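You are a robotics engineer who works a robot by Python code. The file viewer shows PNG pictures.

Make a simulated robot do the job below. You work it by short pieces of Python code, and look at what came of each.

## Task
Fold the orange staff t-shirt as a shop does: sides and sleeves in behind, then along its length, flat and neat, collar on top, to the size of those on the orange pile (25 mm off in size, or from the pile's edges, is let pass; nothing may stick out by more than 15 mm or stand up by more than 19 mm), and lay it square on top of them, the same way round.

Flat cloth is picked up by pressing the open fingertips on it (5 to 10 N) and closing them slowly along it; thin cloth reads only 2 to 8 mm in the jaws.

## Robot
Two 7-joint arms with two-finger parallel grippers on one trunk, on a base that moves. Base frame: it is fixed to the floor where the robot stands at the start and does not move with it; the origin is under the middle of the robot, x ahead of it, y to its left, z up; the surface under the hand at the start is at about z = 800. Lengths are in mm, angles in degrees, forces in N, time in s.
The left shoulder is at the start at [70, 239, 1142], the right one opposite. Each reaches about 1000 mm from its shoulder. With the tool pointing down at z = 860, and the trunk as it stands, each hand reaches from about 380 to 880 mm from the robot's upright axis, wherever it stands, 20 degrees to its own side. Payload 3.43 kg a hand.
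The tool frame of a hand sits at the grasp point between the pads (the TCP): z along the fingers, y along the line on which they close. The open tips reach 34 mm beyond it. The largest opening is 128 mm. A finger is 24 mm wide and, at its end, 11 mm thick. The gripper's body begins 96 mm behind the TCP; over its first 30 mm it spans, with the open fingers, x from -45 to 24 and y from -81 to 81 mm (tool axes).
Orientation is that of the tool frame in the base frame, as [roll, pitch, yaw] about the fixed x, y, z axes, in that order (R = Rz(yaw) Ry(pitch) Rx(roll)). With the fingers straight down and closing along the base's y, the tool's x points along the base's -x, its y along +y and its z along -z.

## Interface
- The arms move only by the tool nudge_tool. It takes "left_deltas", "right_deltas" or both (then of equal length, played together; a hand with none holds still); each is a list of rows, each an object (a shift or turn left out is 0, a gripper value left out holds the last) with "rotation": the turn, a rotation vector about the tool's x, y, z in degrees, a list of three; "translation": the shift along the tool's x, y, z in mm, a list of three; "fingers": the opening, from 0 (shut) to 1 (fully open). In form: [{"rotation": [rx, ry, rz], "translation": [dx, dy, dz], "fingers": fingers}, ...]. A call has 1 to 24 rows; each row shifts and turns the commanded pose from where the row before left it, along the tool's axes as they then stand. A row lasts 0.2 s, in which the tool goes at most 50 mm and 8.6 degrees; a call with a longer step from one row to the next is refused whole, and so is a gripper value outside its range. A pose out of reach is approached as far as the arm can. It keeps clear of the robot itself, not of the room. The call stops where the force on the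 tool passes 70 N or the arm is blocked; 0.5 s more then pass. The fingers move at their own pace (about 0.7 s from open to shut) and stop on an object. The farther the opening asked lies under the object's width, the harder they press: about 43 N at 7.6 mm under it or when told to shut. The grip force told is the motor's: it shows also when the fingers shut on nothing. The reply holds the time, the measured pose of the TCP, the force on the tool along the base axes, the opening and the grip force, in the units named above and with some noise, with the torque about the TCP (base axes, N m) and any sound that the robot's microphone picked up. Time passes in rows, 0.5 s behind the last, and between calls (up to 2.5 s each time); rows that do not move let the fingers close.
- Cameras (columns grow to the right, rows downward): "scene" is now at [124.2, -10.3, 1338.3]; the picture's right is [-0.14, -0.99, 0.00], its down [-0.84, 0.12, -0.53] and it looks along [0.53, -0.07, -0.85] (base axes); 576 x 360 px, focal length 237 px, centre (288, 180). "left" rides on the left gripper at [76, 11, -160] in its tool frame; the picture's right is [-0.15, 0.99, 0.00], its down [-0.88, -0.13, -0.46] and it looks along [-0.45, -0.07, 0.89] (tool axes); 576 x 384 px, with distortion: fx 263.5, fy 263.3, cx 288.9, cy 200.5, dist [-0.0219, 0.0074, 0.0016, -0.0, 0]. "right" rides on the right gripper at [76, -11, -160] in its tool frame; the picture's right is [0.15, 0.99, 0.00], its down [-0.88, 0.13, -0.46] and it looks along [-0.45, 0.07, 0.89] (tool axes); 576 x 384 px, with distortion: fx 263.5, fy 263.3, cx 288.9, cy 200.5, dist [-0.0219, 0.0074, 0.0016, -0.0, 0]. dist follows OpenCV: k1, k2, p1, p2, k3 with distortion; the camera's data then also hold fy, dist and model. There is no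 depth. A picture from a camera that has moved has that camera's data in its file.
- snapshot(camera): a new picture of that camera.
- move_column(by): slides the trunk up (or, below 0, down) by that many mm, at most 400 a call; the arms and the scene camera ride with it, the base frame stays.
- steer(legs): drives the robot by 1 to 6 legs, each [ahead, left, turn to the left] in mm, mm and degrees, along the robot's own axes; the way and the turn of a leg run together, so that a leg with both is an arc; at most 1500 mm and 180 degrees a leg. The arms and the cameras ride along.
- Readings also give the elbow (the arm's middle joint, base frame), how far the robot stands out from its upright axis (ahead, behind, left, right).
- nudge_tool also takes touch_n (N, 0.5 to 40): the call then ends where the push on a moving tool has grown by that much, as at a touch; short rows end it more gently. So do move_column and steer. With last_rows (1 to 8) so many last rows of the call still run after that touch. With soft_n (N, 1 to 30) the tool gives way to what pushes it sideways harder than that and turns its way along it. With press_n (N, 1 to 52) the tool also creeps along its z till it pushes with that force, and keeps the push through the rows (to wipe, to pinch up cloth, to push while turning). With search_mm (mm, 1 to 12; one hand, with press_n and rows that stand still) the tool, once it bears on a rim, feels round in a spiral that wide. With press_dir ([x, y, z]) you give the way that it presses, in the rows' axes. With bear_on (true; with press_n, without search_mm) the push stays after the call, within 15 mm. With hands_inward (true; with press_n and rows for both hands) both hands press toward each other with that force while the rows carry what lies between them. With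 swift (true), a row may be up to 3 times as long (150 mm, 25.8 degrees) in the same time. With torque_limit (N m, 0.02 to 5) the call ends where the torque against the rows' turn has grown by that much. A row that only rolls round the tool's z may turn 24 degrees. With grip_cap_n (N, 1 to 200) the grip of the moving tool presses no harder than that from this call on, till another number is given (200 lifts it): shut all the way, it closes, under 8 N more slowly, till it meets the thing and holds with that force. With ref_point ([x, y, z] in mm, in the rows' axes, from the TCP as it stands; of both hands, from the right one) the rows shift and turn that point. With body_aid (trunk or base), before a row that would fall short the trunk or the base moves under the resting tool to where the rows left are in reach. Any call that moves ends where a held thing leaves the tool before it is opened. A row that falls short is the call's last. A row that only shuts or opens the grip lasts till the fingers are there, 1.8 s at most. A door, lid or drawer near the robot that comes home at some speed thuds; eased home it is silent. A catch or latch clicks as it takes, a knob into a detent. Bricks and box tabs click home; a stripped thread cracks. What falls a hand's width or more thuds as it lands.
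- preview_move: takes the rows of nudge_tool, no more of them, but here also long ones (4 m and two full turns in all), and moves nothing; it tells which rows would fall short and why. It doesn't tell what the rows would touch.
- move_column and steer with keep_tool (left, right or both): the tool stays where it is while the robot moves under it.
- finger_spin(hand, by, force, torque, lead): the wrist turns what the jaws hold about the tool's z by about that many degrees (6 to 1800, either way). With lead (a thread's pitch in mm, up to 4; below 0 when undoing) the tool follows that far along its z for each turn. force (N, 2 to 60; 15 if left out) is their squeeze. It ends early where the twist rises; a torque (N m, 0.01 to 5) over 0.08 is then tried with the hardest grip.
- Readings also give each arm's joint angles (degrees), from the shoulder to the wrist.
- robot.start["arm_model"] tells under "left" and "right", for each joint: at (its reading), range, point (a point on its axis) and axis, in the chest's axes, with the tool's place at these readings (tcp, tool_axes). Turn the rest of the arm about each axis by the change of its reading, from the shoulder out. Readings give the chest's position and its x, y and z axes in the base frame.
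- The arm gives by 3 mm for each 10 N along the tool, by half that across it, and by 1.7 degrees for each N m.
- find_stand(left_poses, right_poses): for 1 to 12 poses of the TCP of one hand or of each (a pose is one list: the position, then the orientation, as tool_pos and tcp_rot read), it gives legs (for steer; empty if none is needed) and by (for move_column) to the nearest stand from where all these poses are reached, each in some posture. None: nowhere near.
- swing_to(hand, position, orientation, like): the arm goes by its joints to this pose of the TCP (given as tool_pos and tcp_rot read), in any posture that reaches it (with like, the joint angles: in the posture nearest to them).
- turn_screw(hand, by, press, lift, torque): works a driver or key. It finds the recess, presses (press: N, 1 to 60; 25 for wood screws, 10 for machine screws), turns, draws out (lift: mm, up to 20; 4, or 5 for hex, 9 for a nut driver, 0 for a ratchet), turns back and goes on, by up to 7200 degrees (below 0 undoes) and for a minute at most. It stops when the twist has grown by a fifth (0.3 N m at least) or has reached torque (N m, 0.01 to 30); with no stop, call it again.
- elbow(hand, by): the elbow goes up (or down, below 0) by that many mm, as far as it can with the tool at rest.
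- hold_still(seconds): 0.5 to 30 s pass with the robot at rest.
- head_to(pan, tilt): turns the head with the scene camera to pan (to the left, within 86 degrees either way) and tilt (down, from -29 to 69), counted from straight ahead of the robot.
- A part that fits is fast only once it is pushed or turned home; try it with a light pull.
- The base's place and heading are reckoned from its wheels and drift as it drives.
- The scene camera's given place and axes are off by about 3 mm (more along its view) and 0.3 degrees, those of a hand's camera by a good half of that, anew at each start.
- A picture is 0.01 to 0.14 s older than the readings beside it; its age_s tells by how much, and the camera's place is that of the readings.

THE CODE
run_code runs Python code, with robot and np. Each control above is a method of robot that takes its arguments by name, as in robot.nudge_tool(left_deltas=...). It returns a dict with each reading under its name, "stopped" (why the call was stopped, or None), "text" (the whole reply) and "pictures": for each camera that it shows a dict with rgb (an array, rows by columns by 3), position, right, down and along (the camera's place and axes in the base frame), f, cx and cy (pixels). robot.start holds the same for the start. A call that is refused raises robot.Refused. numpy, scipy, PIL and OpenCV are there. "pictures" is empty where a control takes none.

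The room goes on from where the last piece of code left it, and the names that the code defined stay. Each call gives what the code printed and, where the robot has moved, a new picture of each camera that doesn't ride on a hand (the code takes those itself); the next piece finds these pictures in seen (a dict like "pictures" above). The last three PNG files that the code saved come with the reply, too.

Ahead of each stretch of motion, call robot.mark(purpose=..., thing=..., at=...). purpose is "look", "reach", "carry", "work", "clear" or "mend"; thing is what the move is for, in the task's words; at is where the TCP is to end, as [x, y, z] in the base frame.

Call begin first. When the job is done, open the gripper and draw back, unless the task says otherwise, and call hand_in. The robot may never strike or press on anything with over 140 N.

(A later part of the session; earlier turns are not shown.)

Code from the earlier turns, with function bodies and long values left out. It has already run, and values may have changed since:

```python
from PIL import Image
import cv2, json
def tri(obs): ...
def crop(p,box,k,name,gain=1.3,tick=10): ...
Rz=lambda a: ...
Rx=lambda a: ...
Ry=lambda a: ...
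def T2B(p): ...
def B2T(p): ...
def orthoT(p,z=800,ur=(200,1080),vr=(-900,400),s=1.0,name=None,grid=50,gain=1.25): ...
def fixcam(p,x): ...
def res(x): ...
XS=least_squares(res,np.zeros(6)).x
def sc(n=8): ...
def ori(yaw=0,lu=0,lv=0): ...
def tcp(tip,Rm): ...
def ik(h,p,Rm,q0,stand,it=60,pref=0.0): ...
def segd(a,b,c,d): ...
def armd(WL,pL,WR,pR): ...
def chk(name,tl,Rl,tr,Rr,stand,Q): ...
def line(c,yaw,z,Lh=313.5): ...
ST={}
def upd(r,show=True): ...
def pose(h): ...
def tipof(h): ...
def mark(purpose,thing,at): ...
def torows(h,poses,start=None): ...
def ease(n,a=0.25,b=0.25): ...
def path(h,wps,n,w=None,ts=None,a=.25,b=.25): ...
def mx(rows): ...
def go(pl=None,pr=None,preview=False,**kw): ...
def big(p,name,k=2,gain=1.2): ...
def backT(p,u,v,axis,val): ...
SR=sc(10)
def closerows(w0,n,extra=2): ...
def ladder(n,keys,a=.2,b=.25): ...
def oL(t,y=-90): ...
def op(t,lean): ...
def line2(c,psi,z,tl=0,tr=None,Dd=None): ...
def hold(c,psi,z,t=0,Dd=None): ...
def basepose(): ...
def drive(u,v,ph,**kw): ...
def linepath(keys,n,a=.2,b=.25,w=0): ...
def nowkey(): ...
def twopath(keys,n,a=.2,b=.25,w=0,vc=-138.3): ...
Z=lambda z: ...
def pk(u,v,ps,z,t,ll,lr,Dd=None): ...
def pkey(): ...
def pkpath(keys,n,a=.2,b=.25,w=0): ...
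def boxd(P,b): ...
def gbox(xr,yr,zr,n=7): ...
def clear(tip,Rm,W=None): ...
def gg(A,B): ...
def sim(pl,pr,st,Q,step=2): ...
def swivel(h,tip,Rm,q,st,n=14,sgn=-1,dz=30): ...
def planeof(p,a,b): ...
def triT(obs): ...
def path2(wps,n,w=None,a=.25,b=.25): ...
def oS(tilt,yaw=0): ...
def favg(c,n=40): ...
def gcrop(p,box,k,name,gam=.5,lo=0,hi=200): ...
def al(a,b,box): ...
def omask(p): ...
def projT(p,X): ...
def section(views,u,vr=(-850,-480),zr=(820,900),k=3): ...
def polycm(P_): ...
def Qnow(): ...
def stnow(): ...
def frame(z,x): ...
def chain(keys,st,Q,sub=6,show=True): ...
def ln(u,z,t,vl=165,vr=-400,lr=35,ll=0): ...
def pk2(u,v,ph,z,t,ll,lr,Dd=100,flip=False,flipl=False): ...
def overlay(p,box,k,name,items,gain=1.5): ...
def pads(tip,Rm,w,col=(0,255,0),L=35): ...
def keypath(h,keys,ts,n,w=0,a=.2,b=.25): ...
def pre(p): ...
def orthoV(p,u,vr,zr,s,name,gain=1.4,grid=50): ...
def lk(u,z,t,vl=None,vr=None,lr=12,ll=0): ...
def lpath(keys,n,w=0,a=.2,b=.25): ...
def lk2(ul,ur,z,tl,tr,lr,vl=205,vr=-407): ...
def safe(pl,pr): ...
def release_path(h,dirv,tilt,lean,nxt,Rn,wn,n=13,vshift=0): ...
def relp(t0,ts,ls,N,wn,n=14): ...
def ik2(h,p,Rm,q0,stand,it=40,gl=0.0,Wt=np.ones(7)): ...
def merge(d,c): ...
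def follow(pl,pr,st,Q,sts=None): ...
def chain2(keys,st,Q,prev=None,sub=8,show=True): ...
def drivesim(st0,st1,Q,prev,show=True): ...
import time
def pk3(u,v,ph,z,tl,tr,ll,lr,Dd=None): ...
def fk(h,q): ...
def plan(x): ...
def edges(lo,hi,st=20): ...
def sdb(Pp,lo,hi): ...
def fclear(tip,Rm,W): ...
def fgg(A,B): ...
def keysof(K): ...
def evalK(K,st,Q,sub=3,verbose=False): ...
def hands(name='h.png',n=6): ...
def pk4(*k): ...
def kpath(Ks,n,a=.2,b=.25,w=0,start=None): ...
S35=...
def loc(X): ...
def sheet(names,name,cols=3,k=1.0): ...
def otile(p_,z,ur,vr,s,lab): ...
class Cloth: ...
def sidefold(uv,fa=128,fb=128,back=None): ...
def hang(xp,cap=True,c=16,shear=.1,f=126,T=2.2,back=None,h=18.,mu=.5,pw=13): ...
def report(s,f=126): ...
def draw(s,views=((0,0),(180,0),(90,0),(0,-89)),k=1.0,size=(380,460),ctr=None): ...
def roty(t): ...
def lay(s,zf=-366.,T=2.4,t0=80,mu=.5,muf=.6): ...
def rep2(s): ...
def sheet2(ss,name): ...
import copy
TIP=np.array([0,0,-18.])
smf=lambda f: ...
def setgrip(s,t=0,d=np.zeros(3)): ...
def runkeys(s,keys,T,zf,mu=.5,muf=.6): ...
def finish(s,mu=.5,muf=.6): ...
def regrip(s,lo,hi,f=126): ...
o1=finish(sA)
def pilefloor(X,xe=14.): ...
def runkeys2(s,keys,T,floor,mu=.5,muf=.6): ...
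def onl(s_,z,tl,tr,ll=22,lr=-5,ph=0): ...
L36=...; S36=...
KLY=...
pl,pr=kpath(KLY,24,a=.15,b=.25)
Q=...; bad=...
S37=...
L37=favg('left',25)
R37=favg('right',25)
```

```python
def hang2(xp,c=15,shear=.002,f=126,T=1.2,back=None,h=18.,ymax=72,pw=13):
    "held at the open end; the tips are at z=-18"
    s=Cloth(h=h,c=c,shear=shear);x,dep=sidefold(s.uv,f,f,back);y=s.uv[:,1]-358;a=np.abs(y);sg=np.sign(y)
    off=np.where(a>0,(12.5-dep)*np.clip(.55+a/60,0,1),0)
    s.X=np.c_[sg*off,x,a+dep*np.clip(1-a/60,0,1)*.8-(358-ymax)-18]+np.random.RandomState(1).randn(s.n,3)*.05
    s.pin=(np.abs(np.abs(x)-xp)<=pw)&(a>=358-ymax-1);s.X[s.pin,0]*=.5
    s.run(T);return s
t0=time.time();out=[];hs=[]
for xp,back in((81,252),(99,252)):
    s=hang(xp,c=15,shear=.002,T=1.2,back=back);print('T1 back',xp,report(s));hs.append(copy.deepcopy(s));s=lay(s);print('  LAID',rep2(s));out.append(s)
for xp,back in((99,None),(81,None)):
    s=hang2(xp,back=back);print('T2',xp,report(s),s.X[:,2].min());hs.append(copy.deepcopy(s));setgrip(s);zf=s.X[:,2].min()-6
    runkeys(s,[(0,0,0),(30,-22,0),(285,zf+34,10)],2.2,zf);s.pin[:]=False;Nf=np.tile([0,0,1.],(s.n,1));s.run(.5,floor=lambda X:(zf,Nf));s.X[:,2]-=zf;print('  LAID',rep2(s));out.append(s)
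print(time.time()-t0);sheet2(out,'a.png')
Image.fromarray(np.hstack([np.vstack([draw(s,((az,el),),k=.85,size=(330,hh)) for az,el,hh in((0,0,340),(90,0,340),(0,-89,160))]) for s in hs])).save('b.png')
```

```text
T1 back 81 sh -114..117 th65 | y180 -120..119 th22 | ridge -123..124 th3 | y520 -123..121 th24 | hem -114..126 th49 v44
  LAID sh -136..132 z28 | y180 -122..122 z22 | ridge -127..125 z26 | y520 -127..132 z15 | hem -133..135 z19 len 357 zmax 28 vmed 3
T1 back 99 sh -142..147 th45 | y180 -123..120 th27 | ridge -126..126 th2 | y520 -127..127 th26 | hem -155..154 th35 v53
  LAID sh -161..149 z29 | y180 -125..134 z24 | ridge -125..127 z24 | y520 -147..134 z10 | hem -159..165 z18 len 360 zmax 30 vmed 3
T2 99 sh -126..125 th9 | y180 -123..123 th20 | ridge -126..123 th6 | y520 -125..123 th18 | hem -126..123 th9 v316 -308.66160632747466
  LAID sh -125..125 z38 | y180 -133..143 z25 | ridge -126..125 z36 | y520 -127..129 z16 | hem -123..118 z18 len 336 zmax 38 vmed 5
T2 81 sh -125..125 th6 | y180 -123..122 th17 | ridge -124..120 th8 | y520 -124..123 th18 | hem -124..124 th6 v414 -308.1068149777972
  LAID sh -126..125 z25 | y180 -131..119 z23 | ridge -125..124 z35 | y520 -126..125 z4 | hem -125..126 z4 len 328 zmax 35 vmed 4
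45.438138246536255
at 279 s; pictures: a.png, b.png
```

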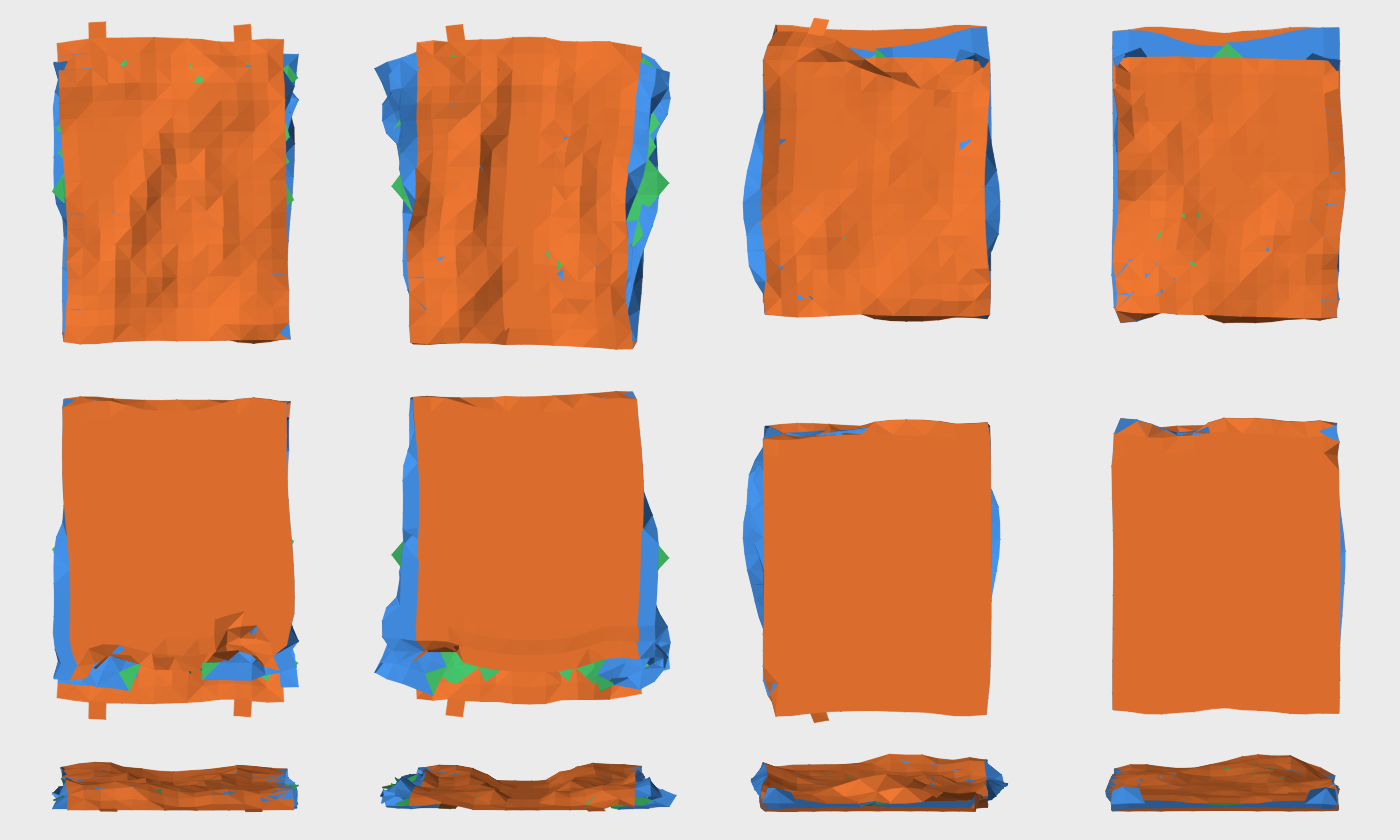

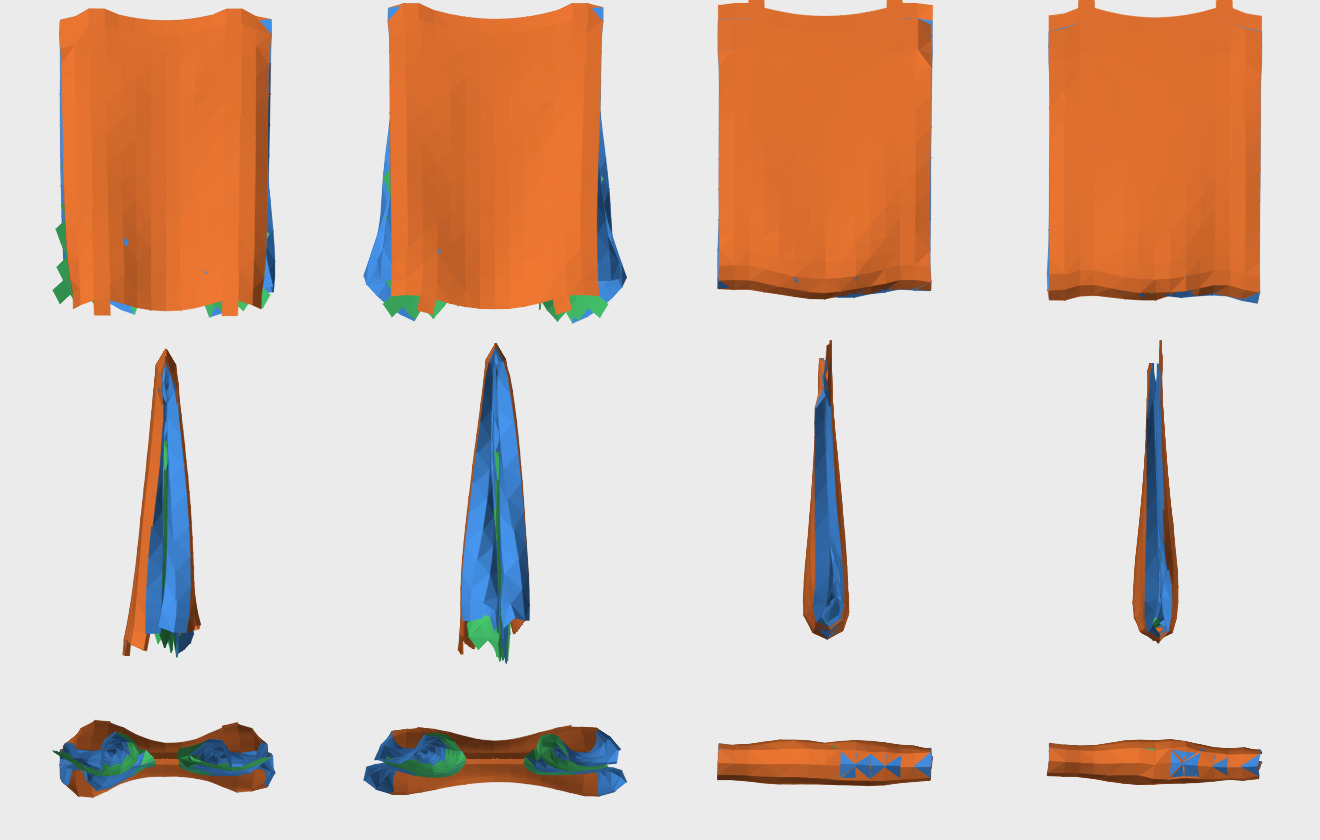

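```python
def hangd(lo,hi,depth=54,c=15,shear=.002,f=126,T=1.1,h=18.,seed=0,fb=None):
    s=Cloth(h=h,c=c,shear=shear);x,dep=sidefold(s.uv,f,fb or f);y=s.uv[:,1]-358;sg=-np.sign(y);a=np.abs(y)
    off=np.where(a>0,(12.5-dep)*np.clip(.5+np.maximum(a-depth,0)/60,0,1),0)
    s.X=np.c_[sg*off,x,depth-18-a-dep*np.clip(1-a/60,0,1)*.8]+np.random.RandomState(seed).randn(s.n,3)*.05
    s.pin=(abs(x)>=lo)&(abs(x)<=hi)&(a<=depth+1);s.run(T);return s
def layd(s,depth=54):
    setgrip(s);zf=-366.+depth-18;L=326-(depth-18)
    runkeys(s,[(0,0,0),(0,0,80)],.6,zf)
    runkeys(s,[(0,0,80),(-3,-26,80),(-30,-44,78),(-95,-80,70),(-190,-170,58),(-L-8,zf+36,50)],2.0,zf)
    s.pin[:]=False;Nf=np.tile([0,0,1.],(s.n,1));s.run(.5,floor=lambda X:(zf,Nf));s.X[:,2]-=zf;return s
t0=time.time();out=[]
for lo,hi in((35,56),(50,76),(70,92),(50,92)):
    s=hangd(lo,hi);print(lo,hi,report(s));s=layd(s);out.append(s);print('  LAID',rep2(s))
print(time.time()-t0);sheet2(out,'a.png')
```

```text
35 56 sh -102..86 th53 | y180 -109..106 th37 | ridge -114..115 th5 | y520 -110..109 th25 | hem -85..86 th53 v156
  LAID sh -125..101 z30 | y180 -128..119 z22 | ridge -123..119 z24 | y520 -120..111 z4 | hem -98..99 z22 len 362 zmax 31 vmed 6
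50 76 sh -110..104 th50 | y180 -119..118 th25 | ridge -120..121 th4 | y520 -117..116 th29 | hem -87..91 th56 v77
  LAID sh -128..106 z26 | y180 -137..112 z20 | ridge -128..124 z25 | y520 -115..131 z5 | hem -99..120 z18 len 352 zmax 28 vmed 5
70 92 sh -121..101 th75 | y180 -124..120 th26 | ridge -124..124 th3 | y520 -121..124 th27 | hem -130..118 th65 v118
  LAID sh -134..105 z27 | y180 -139..128 z20 | ridge -121..126 z21 | y520 -126..131 z13 | hem -123..147 z18 len 354 zmax 32 vmed 7
50 92 sh -123..117 th36 | y180 -125..122 th18 | ridge -124..124 th1 | y520 -123..123 th23 | hem -114..111 th55 v95
  LAID sh -148..114 z24 | y180 -137..126 z25 | ridge -124..125 z18 | y520 -139..127 z8 | hem -139..114 z19 len 341 zmax 29 vmed 4
40.015511989593506
at 279 s; pictures: a.png
```

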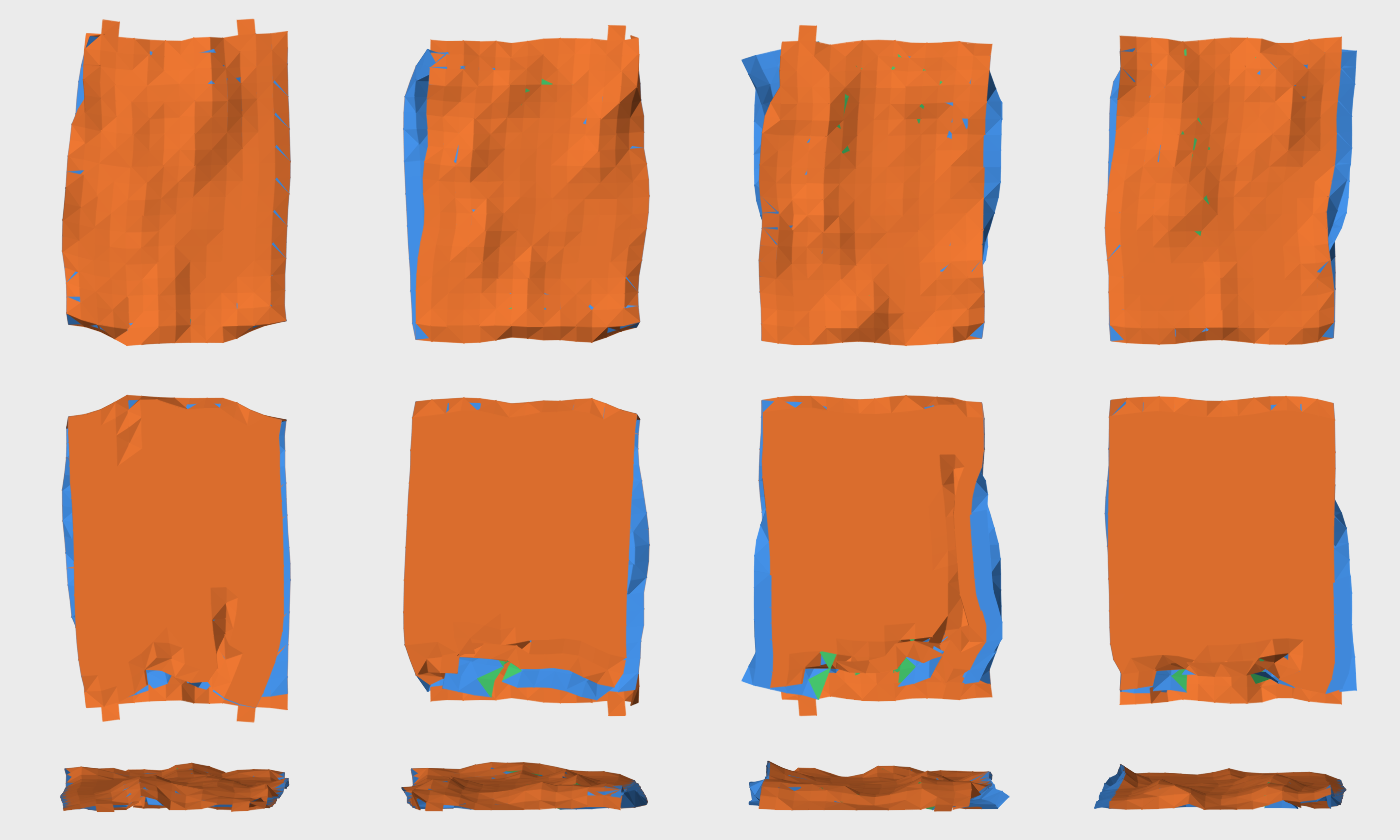

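```python
def edges_(s):
    x=s.X[:,0];x0=x.min();b=[(x>=x0+a)&(x<x0+a+40) for a in range(10,300,40)]
    l=[int(s.X[m,1].max()) for m in b];r=[int(s.X[m,1].min()) for m in b];return f'L{l} R{r} zmax {s.X[:,2].max():.0f} len {np.ptp(x):.0f}'
def hangd(lo,hi,depth=54,c=15,shear=.002,f=126,T=1.0,h=18.,seed=0,x0=0.):
    s=Cloth(h=h,c=c,shear=shear,x0=x0);x,dep=sidefold(s.uv,f,f);y=s.uv[:,1]-358;sg=-np.sign(y);a=np.abs(y)
    off=np.where(a>0,(12.5-dep)*np.clip(.5+np.maximum(a-depth,0)/60,0,1),0)
    s.X=np.c_[sg*off,x,depth-18-a-dep*np.clip(1-a/60,0,1)*.8]+np.random.RandomState(seed).randn(s.n,3)*.05
    s.pin=(abs(x)>=lo)&(abs(x)<=hi)&(a<=depth+1);s.run(T);return s
t0=time.time();out=[]
for lo,hi,dp,c_,sh in((50,76,90,15,.002),(70,92,90,15,.002),(50,76,90,17,.006),(70,92,90,17,.006),(50,76,54,17,.006)):
    s=hangd(lo,hi,dp,c_,sh);print(lo,hi,dp,c_,sh,report(s));s=layd(s,dp);out.append(s);print('  LAID',edges_(s))
print(time.time()-t0);sheet2(out,'a.png')
```

```text
50 76 90 15 0.002 sh -113..112 th36 | y180 -119..118 th19 | ridge -120..121 th2 | y520 -120..119 th18 | hem -99..97 th57 v55
  LAID L[126, 124, 125, 125, 126, 125, 125, 124] R[-124, -125, -124, -124, -124, -124, -124, -124] zmax 16 len 360
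70 92 90 15 0.002 sh -124..110 th62 | y180 -125..121 th20 | ridge -124..124 th3 | y520 -124..124 th20 | hem -128..123 th54 v272
  LAID L[125, 128, 130, 129, 139, 143, 142, 142] R[-125, -125, -127, -136, -135, -137, -143, -143] zmax 27 len 360
50 76 90 17 0.006 sh -117..116 th34 | y180 -122..122 th18 | ridge -125..125 th5 | y520 -123..122 th20 | hem -109..109 th55 v236
  LAID L[126, 126, 125, 125, 125, 125, 125, 125] R[-125, -125, -126, -126, -126, -126, -126, -126] zmax 17 len 344
70 92 90 17 0.006 sh -130..120 th69 | y180 -125..123 th33 | ridge -126..126 th2 | y520 -123..125 th27 | hem -133..124 th40 v205
  LAID L[125, 127, 130, 129, 136, 142, 142, 138] R[-126, -126, -127, -127, -132, -142, -142, -144] zmax 33 len 339
50 76 54 17 0.006 sh -118..113 th66 | y180 -123..121 th35 | ridge -124..125 th4 | y520 -120..124 th30 | hem -105..116 th64 v87
  LAID L[126, 127, 131, 133, 134, 135, 134, 139] R[-125, -125, -123, -128, -138, -146, -147, -147] zmax 27 len 357
60.977213859558105
at 279 s; pictures: a.png
```

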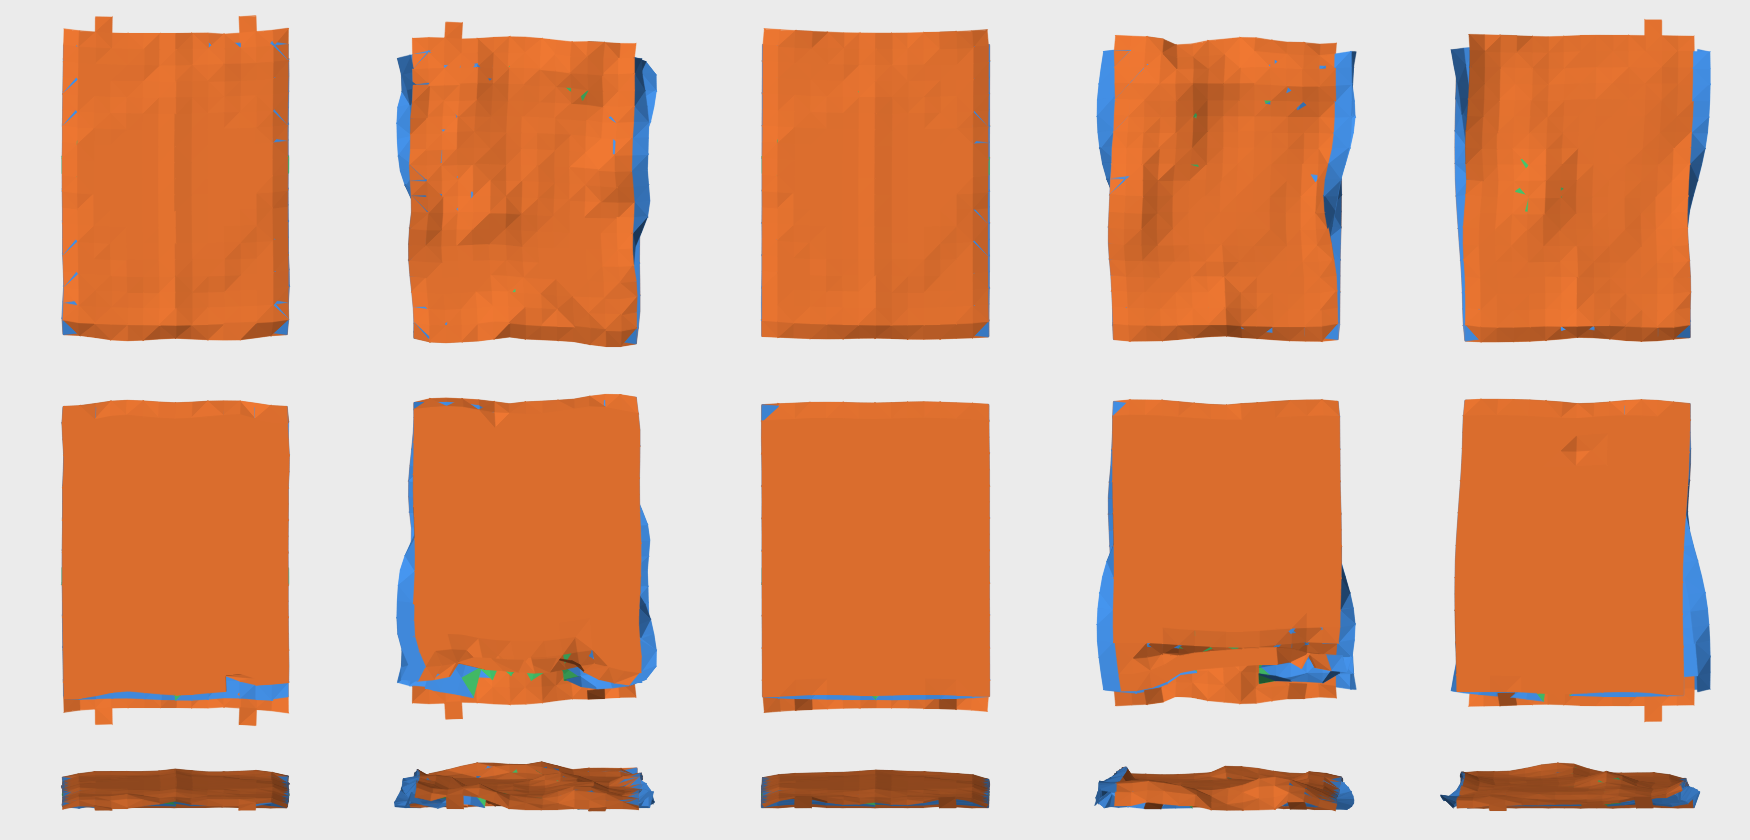

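```python
Image.fromarray(np.hstack([otile(p_,z,(380,800),(-540,-170),1.5,n+str(z)) for n,p_,z in(('L',L37,812),('L',L37,835),('R',R37,822))])).save('a.png')
for nm,obs in [('P top-left',[(L37,440,91),(R37,464,82),(S37,263,153)]),('R top-left',[(L37,398,105),(R37,425,64)]),('R last bottom',[(L37,361,219),(R37,361,206),(S37,308,158)]),('O centre',[(L37,412,153),(R37,424,137),(S37,278,153)]),('collar tip L',[(L37,473,135),(R37,496,121),(S37,247,130)]),('shoulder L',[(R37,531,25),(S37,222,141)]),('shoulder R',[(R37,456,221),(S37,285,117),(L37,458,170)])]:
    X,e=triT(obs);print(nm,X,np.round(np.abs(e).max(),1))
```

```text
P top-left [ 605. -321.  829.] 11.4
R top-left [ 559. -310.  815.] 1.6
R last bottom [ 518. -448.  821.] 0.8
O centre [ 582. -375.  826.] 1.0
collar tip L [ 659. -345.  862.] 22.1
shoulder L [ 720. -244.  829.] 2.8
shoulder R [ 728. -491.  829.] 0.8
at 279 s; pictures: _t.png, a.png
```

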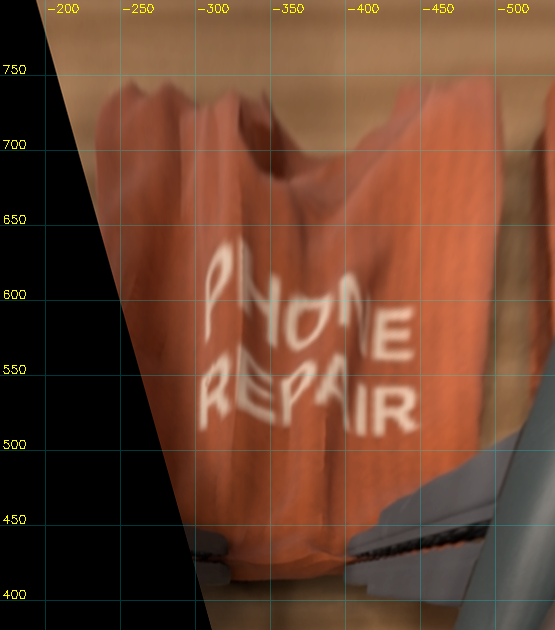

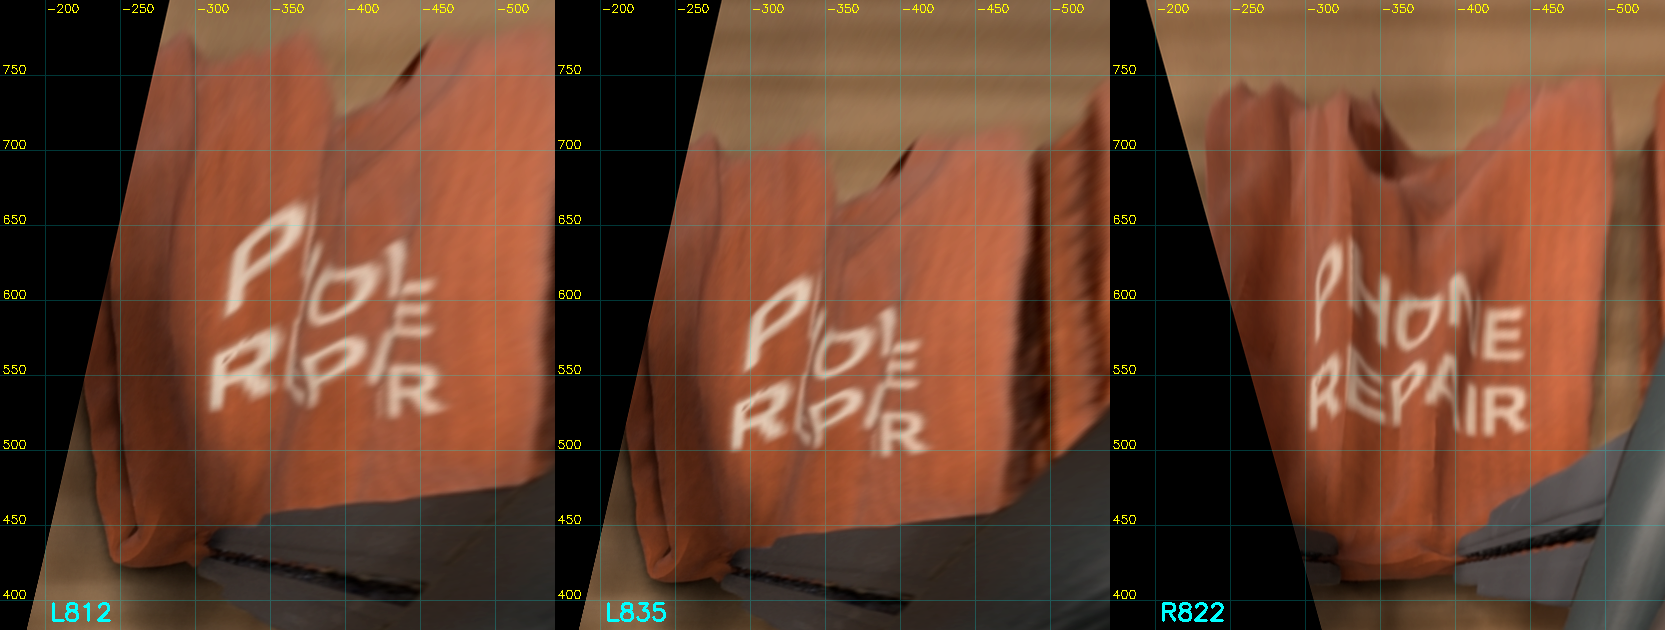

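```python
def clampnow(s,zf,depth,lo,hi):
    "clamp what lies under the fingers at the fold end; the packet lies on z=zf with the fold toward -X"
    X=s.X;m=np.abs(s.uv[:,1]-358)<20;x0=np.percentile(X[m&(abs(s.uv[:,0])<80),0],10);yc=X[m&(abs(s.uv[:,0])<10),1].mean()
    new=(X[:,0]<=x0+depth+2)&(abs(X[:,1]-yc)>=lo)&(abs(X[:,1]-yc)<=hi)&(np.abs(s.uv[:,1]-358)<depth+25)
    ch=s.uv[:,1]<358;fl=abs(s.uv[:,0])>126;lev=np.where(ch,np.where(fl,2,3),np.where(fl,1,0)).astype(float);lev[s.uv[:,1]==358]=1.5
    X0=X[new].copy();X1=X0.copy();X1[:,2]=zf+2+lev[new]*2.8;s.pin=new;Nf=np.tile([0,0,1.],(s.n,1))
    s.run(.25,floor=lambda X:(zf,Nf),move=lambda f:X0+(X1-X0)*f)
    d=np.array([x0+depth,0,zf+6])-TIP;setgrip(s,90,d);return d
def relay(s,depth,lo,hi,zf):
    d=clampnow(s,zf,depth,lo,hi);L=358-depth;top=np.array([d[0]+L-35,d[2]+L+5])
    runkeys(s,[(d[0],d[2],90),(d[0]+45,d[2]+75,65),(top[0],top[1],80)],1.4,zf);s.run(.7);h=report(s)
    runkeys(s,[(top[0],top[1],80),(top[0]-3,top[1]-30,80),(top[0]-30,top[1]-50,78),(top[0]-95,top[1]-88,70),(top[0]-180,top[1]-175,58),(d[0]-12,zf+36,50)],1.8,zf)
    s.pin[:]=False;Nf=np.tile([0,0,1.],(s.n,1));s.run(.5,floor=lambda X:(zf,Nf));return h
t0=time.time();out=[]
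s0=copy.deepcopy(o1);print('start',edges_(s0));out.append(s0)
for dp,lo,hi in((90,50,77),(90,62,89),(54,50,77)):
    s=copy.deepcopy(s0);h=relay(s,dp,lo,hi,0.);print(dp,lo,hi,h);print('  LAID',edges_(s));out.append(s)
print(time.time()-t0);sheet2(out,'a.png')
```

```text
start L[118, 119, 119, 119, 117, 117, 116, 116] R[-127, -128, -128, -125, -130, -128, -130, -129] zmax 30 len 359
90 50 77 sh -107..103 th74 | y180 -117..113 th50 | ridge -94..80 th11 | y520 -83..104 th48 | hem -70..79 th76 v287
  LAID L[118, 120, 125, 131, 130, 129, 129, 126] R[-126, -128, -126, -129, -135, -134, -129, -121] zmax 32 len 367
90 62 89 sh -132..92 th94 | y180 -125..107 th25 | ridge -99..101 th29 | y520 -110..113 th32 | hem -104..99 th61 v126
  LAID L[127, 132, 132, 135, 136, 141, 142, 141] R[-120, -122, -123, -134, -146, -158, -159, -158] zmax 29 len 362
54 50 77 sh -103..93 th91 | y180 -114..110 th54 | ridge -101..82 th10 | y520 -82..107 th49 | hem -85..78 th89 v253
  LAID L[121, 124, 128, 131, 135, 139, 142, 124] R[-126, -127, -125, -125, -138, -146, -146, -123] zmax 30 len 363
36.355658292770386
at 279 s; pictures: a.png
```

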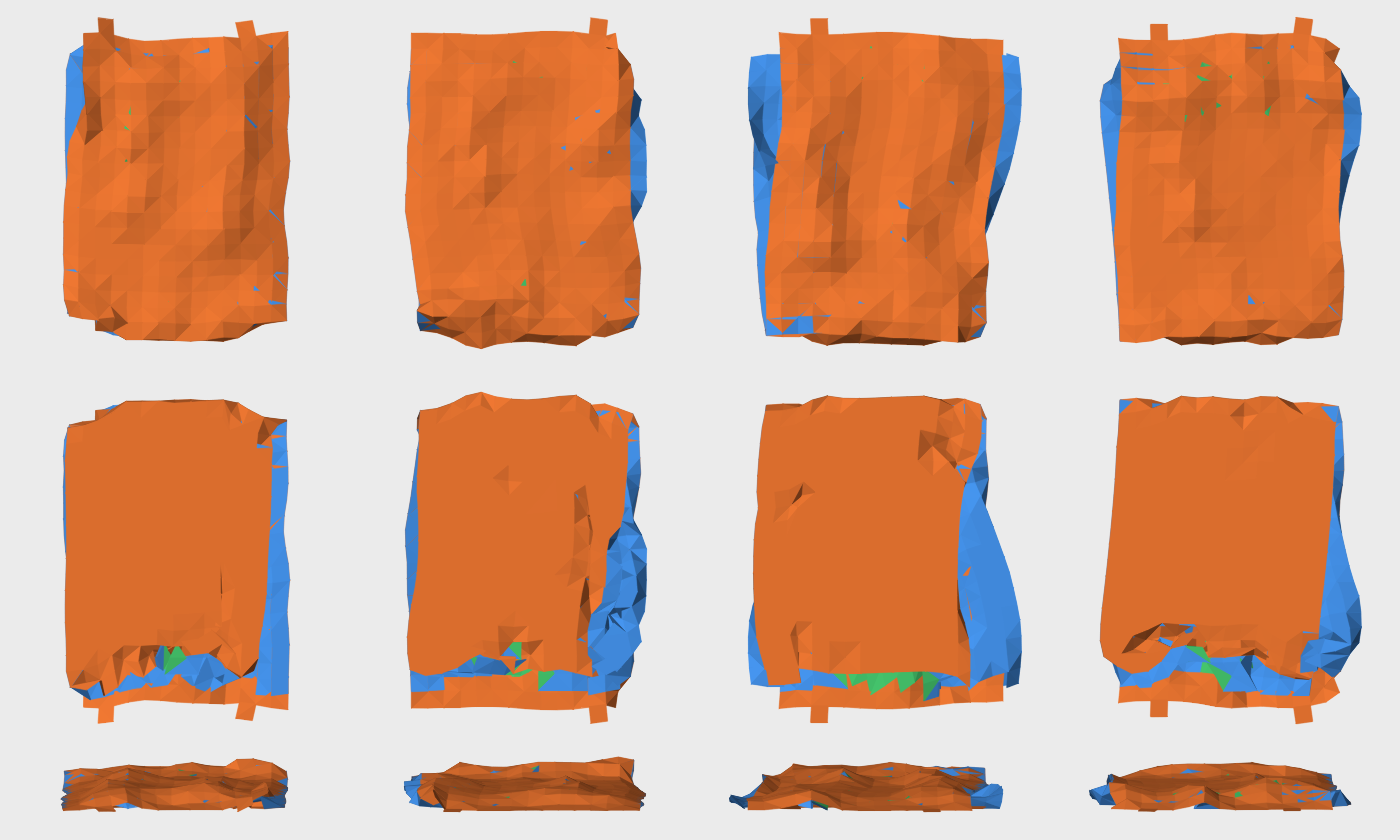

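```python
print({k:v for k,v in ST.items() if 'stand' in k or 'trunk' in k})
orthoT(S35,0,(-300,1000),(-1000,300),.8,'a.png',grid=100,gain=2.0)
gcrop(S35,(220,200,576,360),4,'b.png',gam=.55)
gcrop(SR,(250,200,576,360),4,'c.png',gam=.55)
print(np.round(B2T(S35['position'])))
```

```text
{'trunk travel left (down, up)': [-622.0, 318.0], 'stands out': [580.0, 300.0, 400.0, 580.0]}
[ 104. -112. 1349.]
at 279 s; pictures: a.png, b.png, c.png
```

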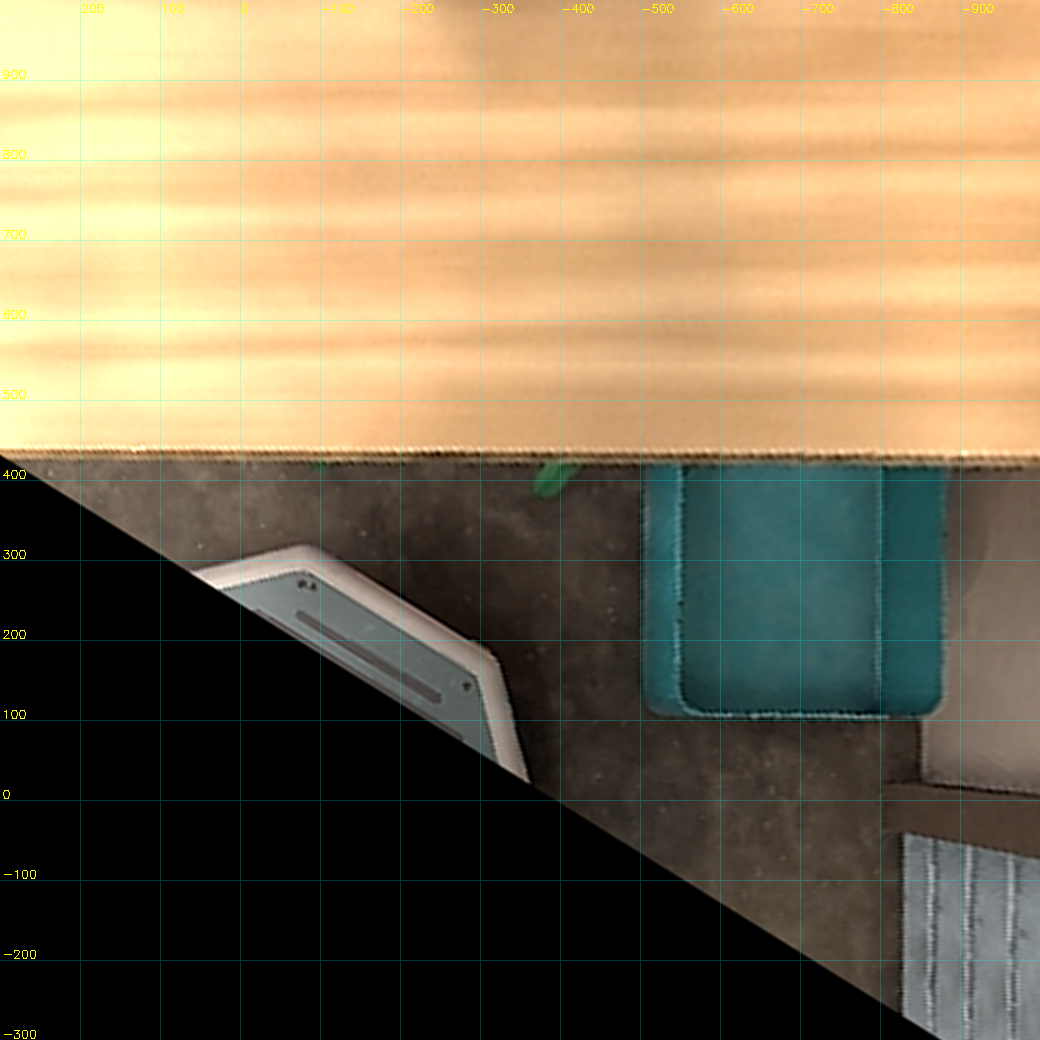

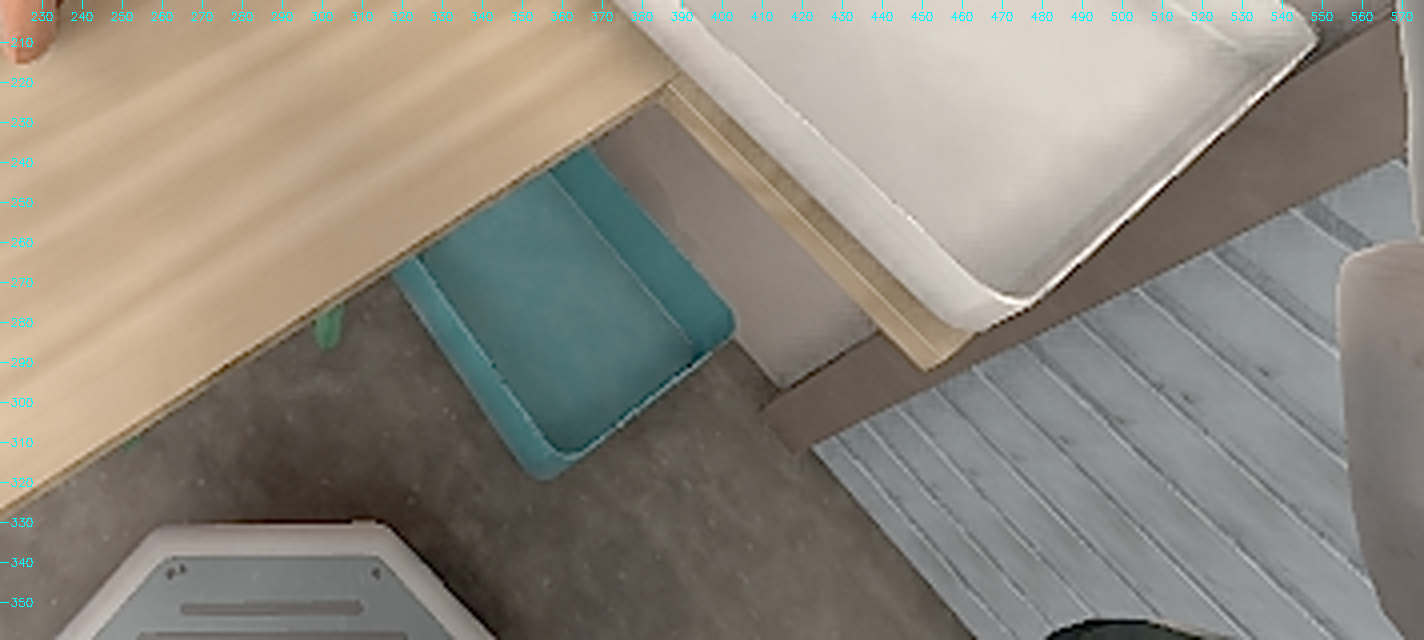

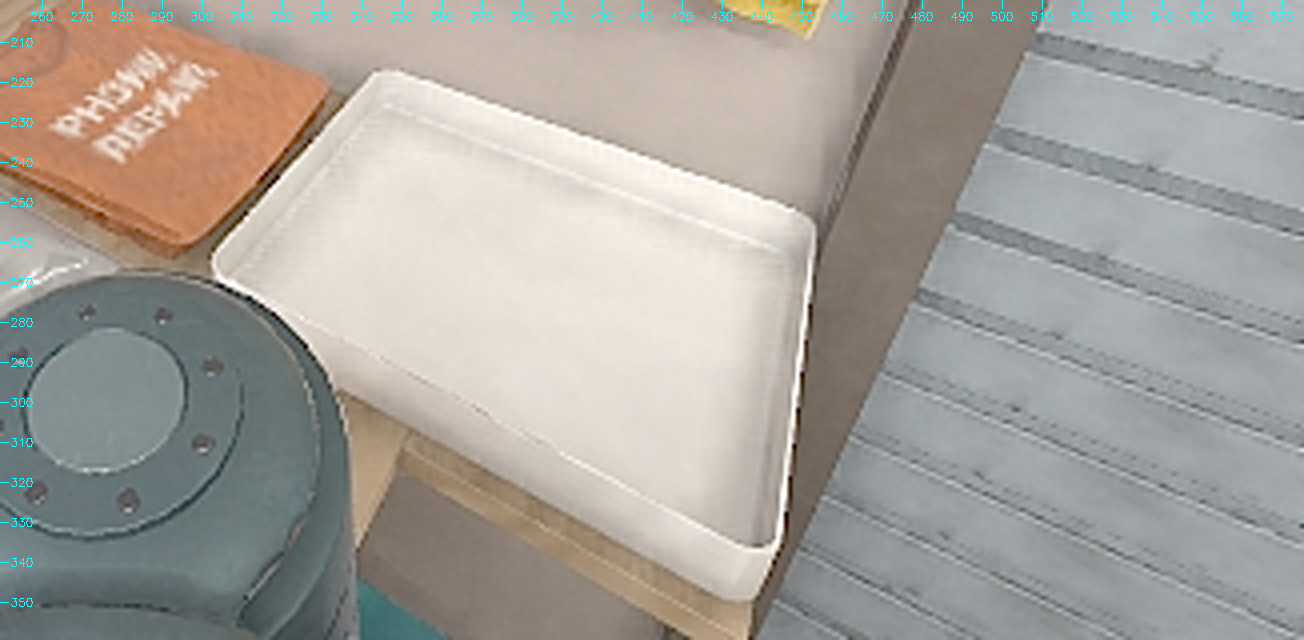

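```python
tl,tr=tipof('left'),tipof('right');RLn,RRn=pose('left')[1],pose('right')[1]
def relq(t0,R0_,keys,wn,n):
    p_=[(t0+[0,0,-1],R0_,22),(t0+[-5,0,-1],R0_,24)]
    q=path2([p_[-1][:2]]+keys,n,None,a=.3,b=.25)
    return p_+[(a,b,24 if i<3 else wn) for i,(a,b,w) in enumerate(q)]
pl=relq(tl,RLn,[(tl+[-20,0,14],op(27,22)),(tl+[-14,8,60],op(18,20)),(np.array([540,-190,915.]),Rz(-35)@op(10,12)),(np.array([660,-130,915.]),Rz(-75)@op(20,0))],44,18)
pr=relq(tr,RRn,[(tr+[-20,0,14],op(27,-5)),(tr+[-14,-3,60],op(18,-5)),(np.array([450,-470,930.]),op(12,-3)),(np.array([480,-540,950.]),op(10,0))],44,18)
Q=Qnow();bad=False
for i in range(0,20,4):
    Q,r=follow(pl[i:i+4],pr[i:i+4],stnow(),Q);print(r);bad|=r['err']>1 or min(list(r['cL'].values())+list(r['cR'].values())+[99])<12 or r['gg']<15
print(bad,safe(pl,pr))
```

```text
{'err': 0, 'L': [82, 15, -99, 134, 44, -99, 54], 'eL': [575, -23, 1077], 'cL': {}, 'R': [96, 42, -113, 129, -124, 53, -24], 'eR': [77, -683, 1167], 'cR': {'fore-yellow': 39, 'elbow-yellow': 22, 'upper-yellow': 25}, 'gg': 34, 'ad': 226}
{'err': 0, 'L': [88, 29, -87, 133, 68, -87, 32], 'eL': [604, 75, 1132], 'cL': {}, 'R': [106, 38, -113, 123, -99, 57, -35], 'eR': [96, -666, 1229], 'cR': {'fore-yellow': 40, 'elbow-yellow': 23, 'upper-yellow': 26}, 'gg': 28, 'ad': 226}
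{'err': 0, 'L': [90, 48, -85, 122, 88, -80, -21], 'eL': [598, 216, 1148], 'cL': {}, 'R': [110, 36, -111, 112, -85, 63, -48], 'eR': [104, -655, 1257], 'cR': {'elbow-yellow': 42}, 'gg': 96, 'ad': 292}
{'err': 0, 'L': [90, 56, -85, 117, 87, -77, -58], 'eL': [582, 274, 1144], 'cL': {}, 'R': [111, 35, -111, 101, -79, 69, -59], 'eR': [111, -649, 1264], 'cR': {}, 'gg': 211, 'ad': 413}
{'err': 0, 'L': [89, 58, -85, 112, 88, -75, -80], 'eL': [575, 291, 1141], 'cL': {}, 'R': [110, 34, -111, 94, -78, 71, -65], 'eR': [116, -647, 1263], 'cR': {}, 'gg': 281, 'ad': 479}
max step {'left_deltas': (np.float64(38.2), np.float64(6.1)), 'right_deltas': (np.float64(18.1), np.float64(3.1))}
every row is in reach
False True
at 279 s; pictures: scene
```

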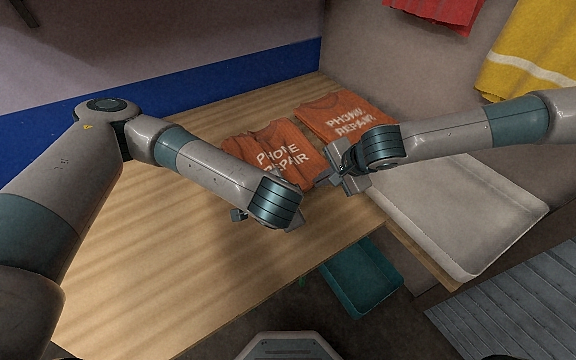

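```python
mark('clear','orange staff t-shirt: let go of the fold end',tcp(*pr[-1][:2]))
go(pl,pr)
S38=fixcam(favg('scene',40),XS);big(S38,'s.png',2,1.2);L38=favg('left',20);R38=favg('right',20)
im=np.hstack([L38['rgb'],R38['rgb']]);Image.fromarray(np.clip(cv2.resize(im,None,fx=1.5,fy=1.5,interpolation=cv2.INTER_CUBIC)*1.3,0,255).astype(np.uint8)).save('h.png')
Image.fromarray(np.hstack([otile(p_,z,(370,810),(-560,-170),1.45,n+str(z)) for n,p_,z in(('S',S38,820),('L',L38,820),('R',R38,820))])).save('a.png')
```

```text
max step {'left_deltas': (np.float64(38.2), np.float64(6.1)), 'right_deltas': (np.float64(18.1), np.float64(3.1))}
t 284.4 stopped None
left tip [ 660.4 -130.3  914.1] z [ 0.1 -0.3 -0.9] y [ 0.2 -0.9  0.3] F [0.8 0.7 0.5] w 44.0 g 0.1 q [ 89  59 -84 112  88 -75 -80] elb [ 573.  293. 1142.]
right tip [ 481.2 -539.7  950. ] z [ 0.2  0.  -1. ] y [ 1.  -0.   0.2] F [-0.2  1.   1.3] w 44.4 g 0.1 q [ 110   34 -110   95  -78   72  -64] elb [ 114. -651. 1263.]
base [-2.8, -41.2, -25.0] chest [2.1, -45.0, 1142.9]
  > left joints allow a turn about the tool's z of: [90.0, -250.0]
  > right joints allow a turn about the tool's z of: [250.0, -100.0]
  > stops so far: 1
at 284 s; pictures: scene, h.png, _t.png, a.png
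```

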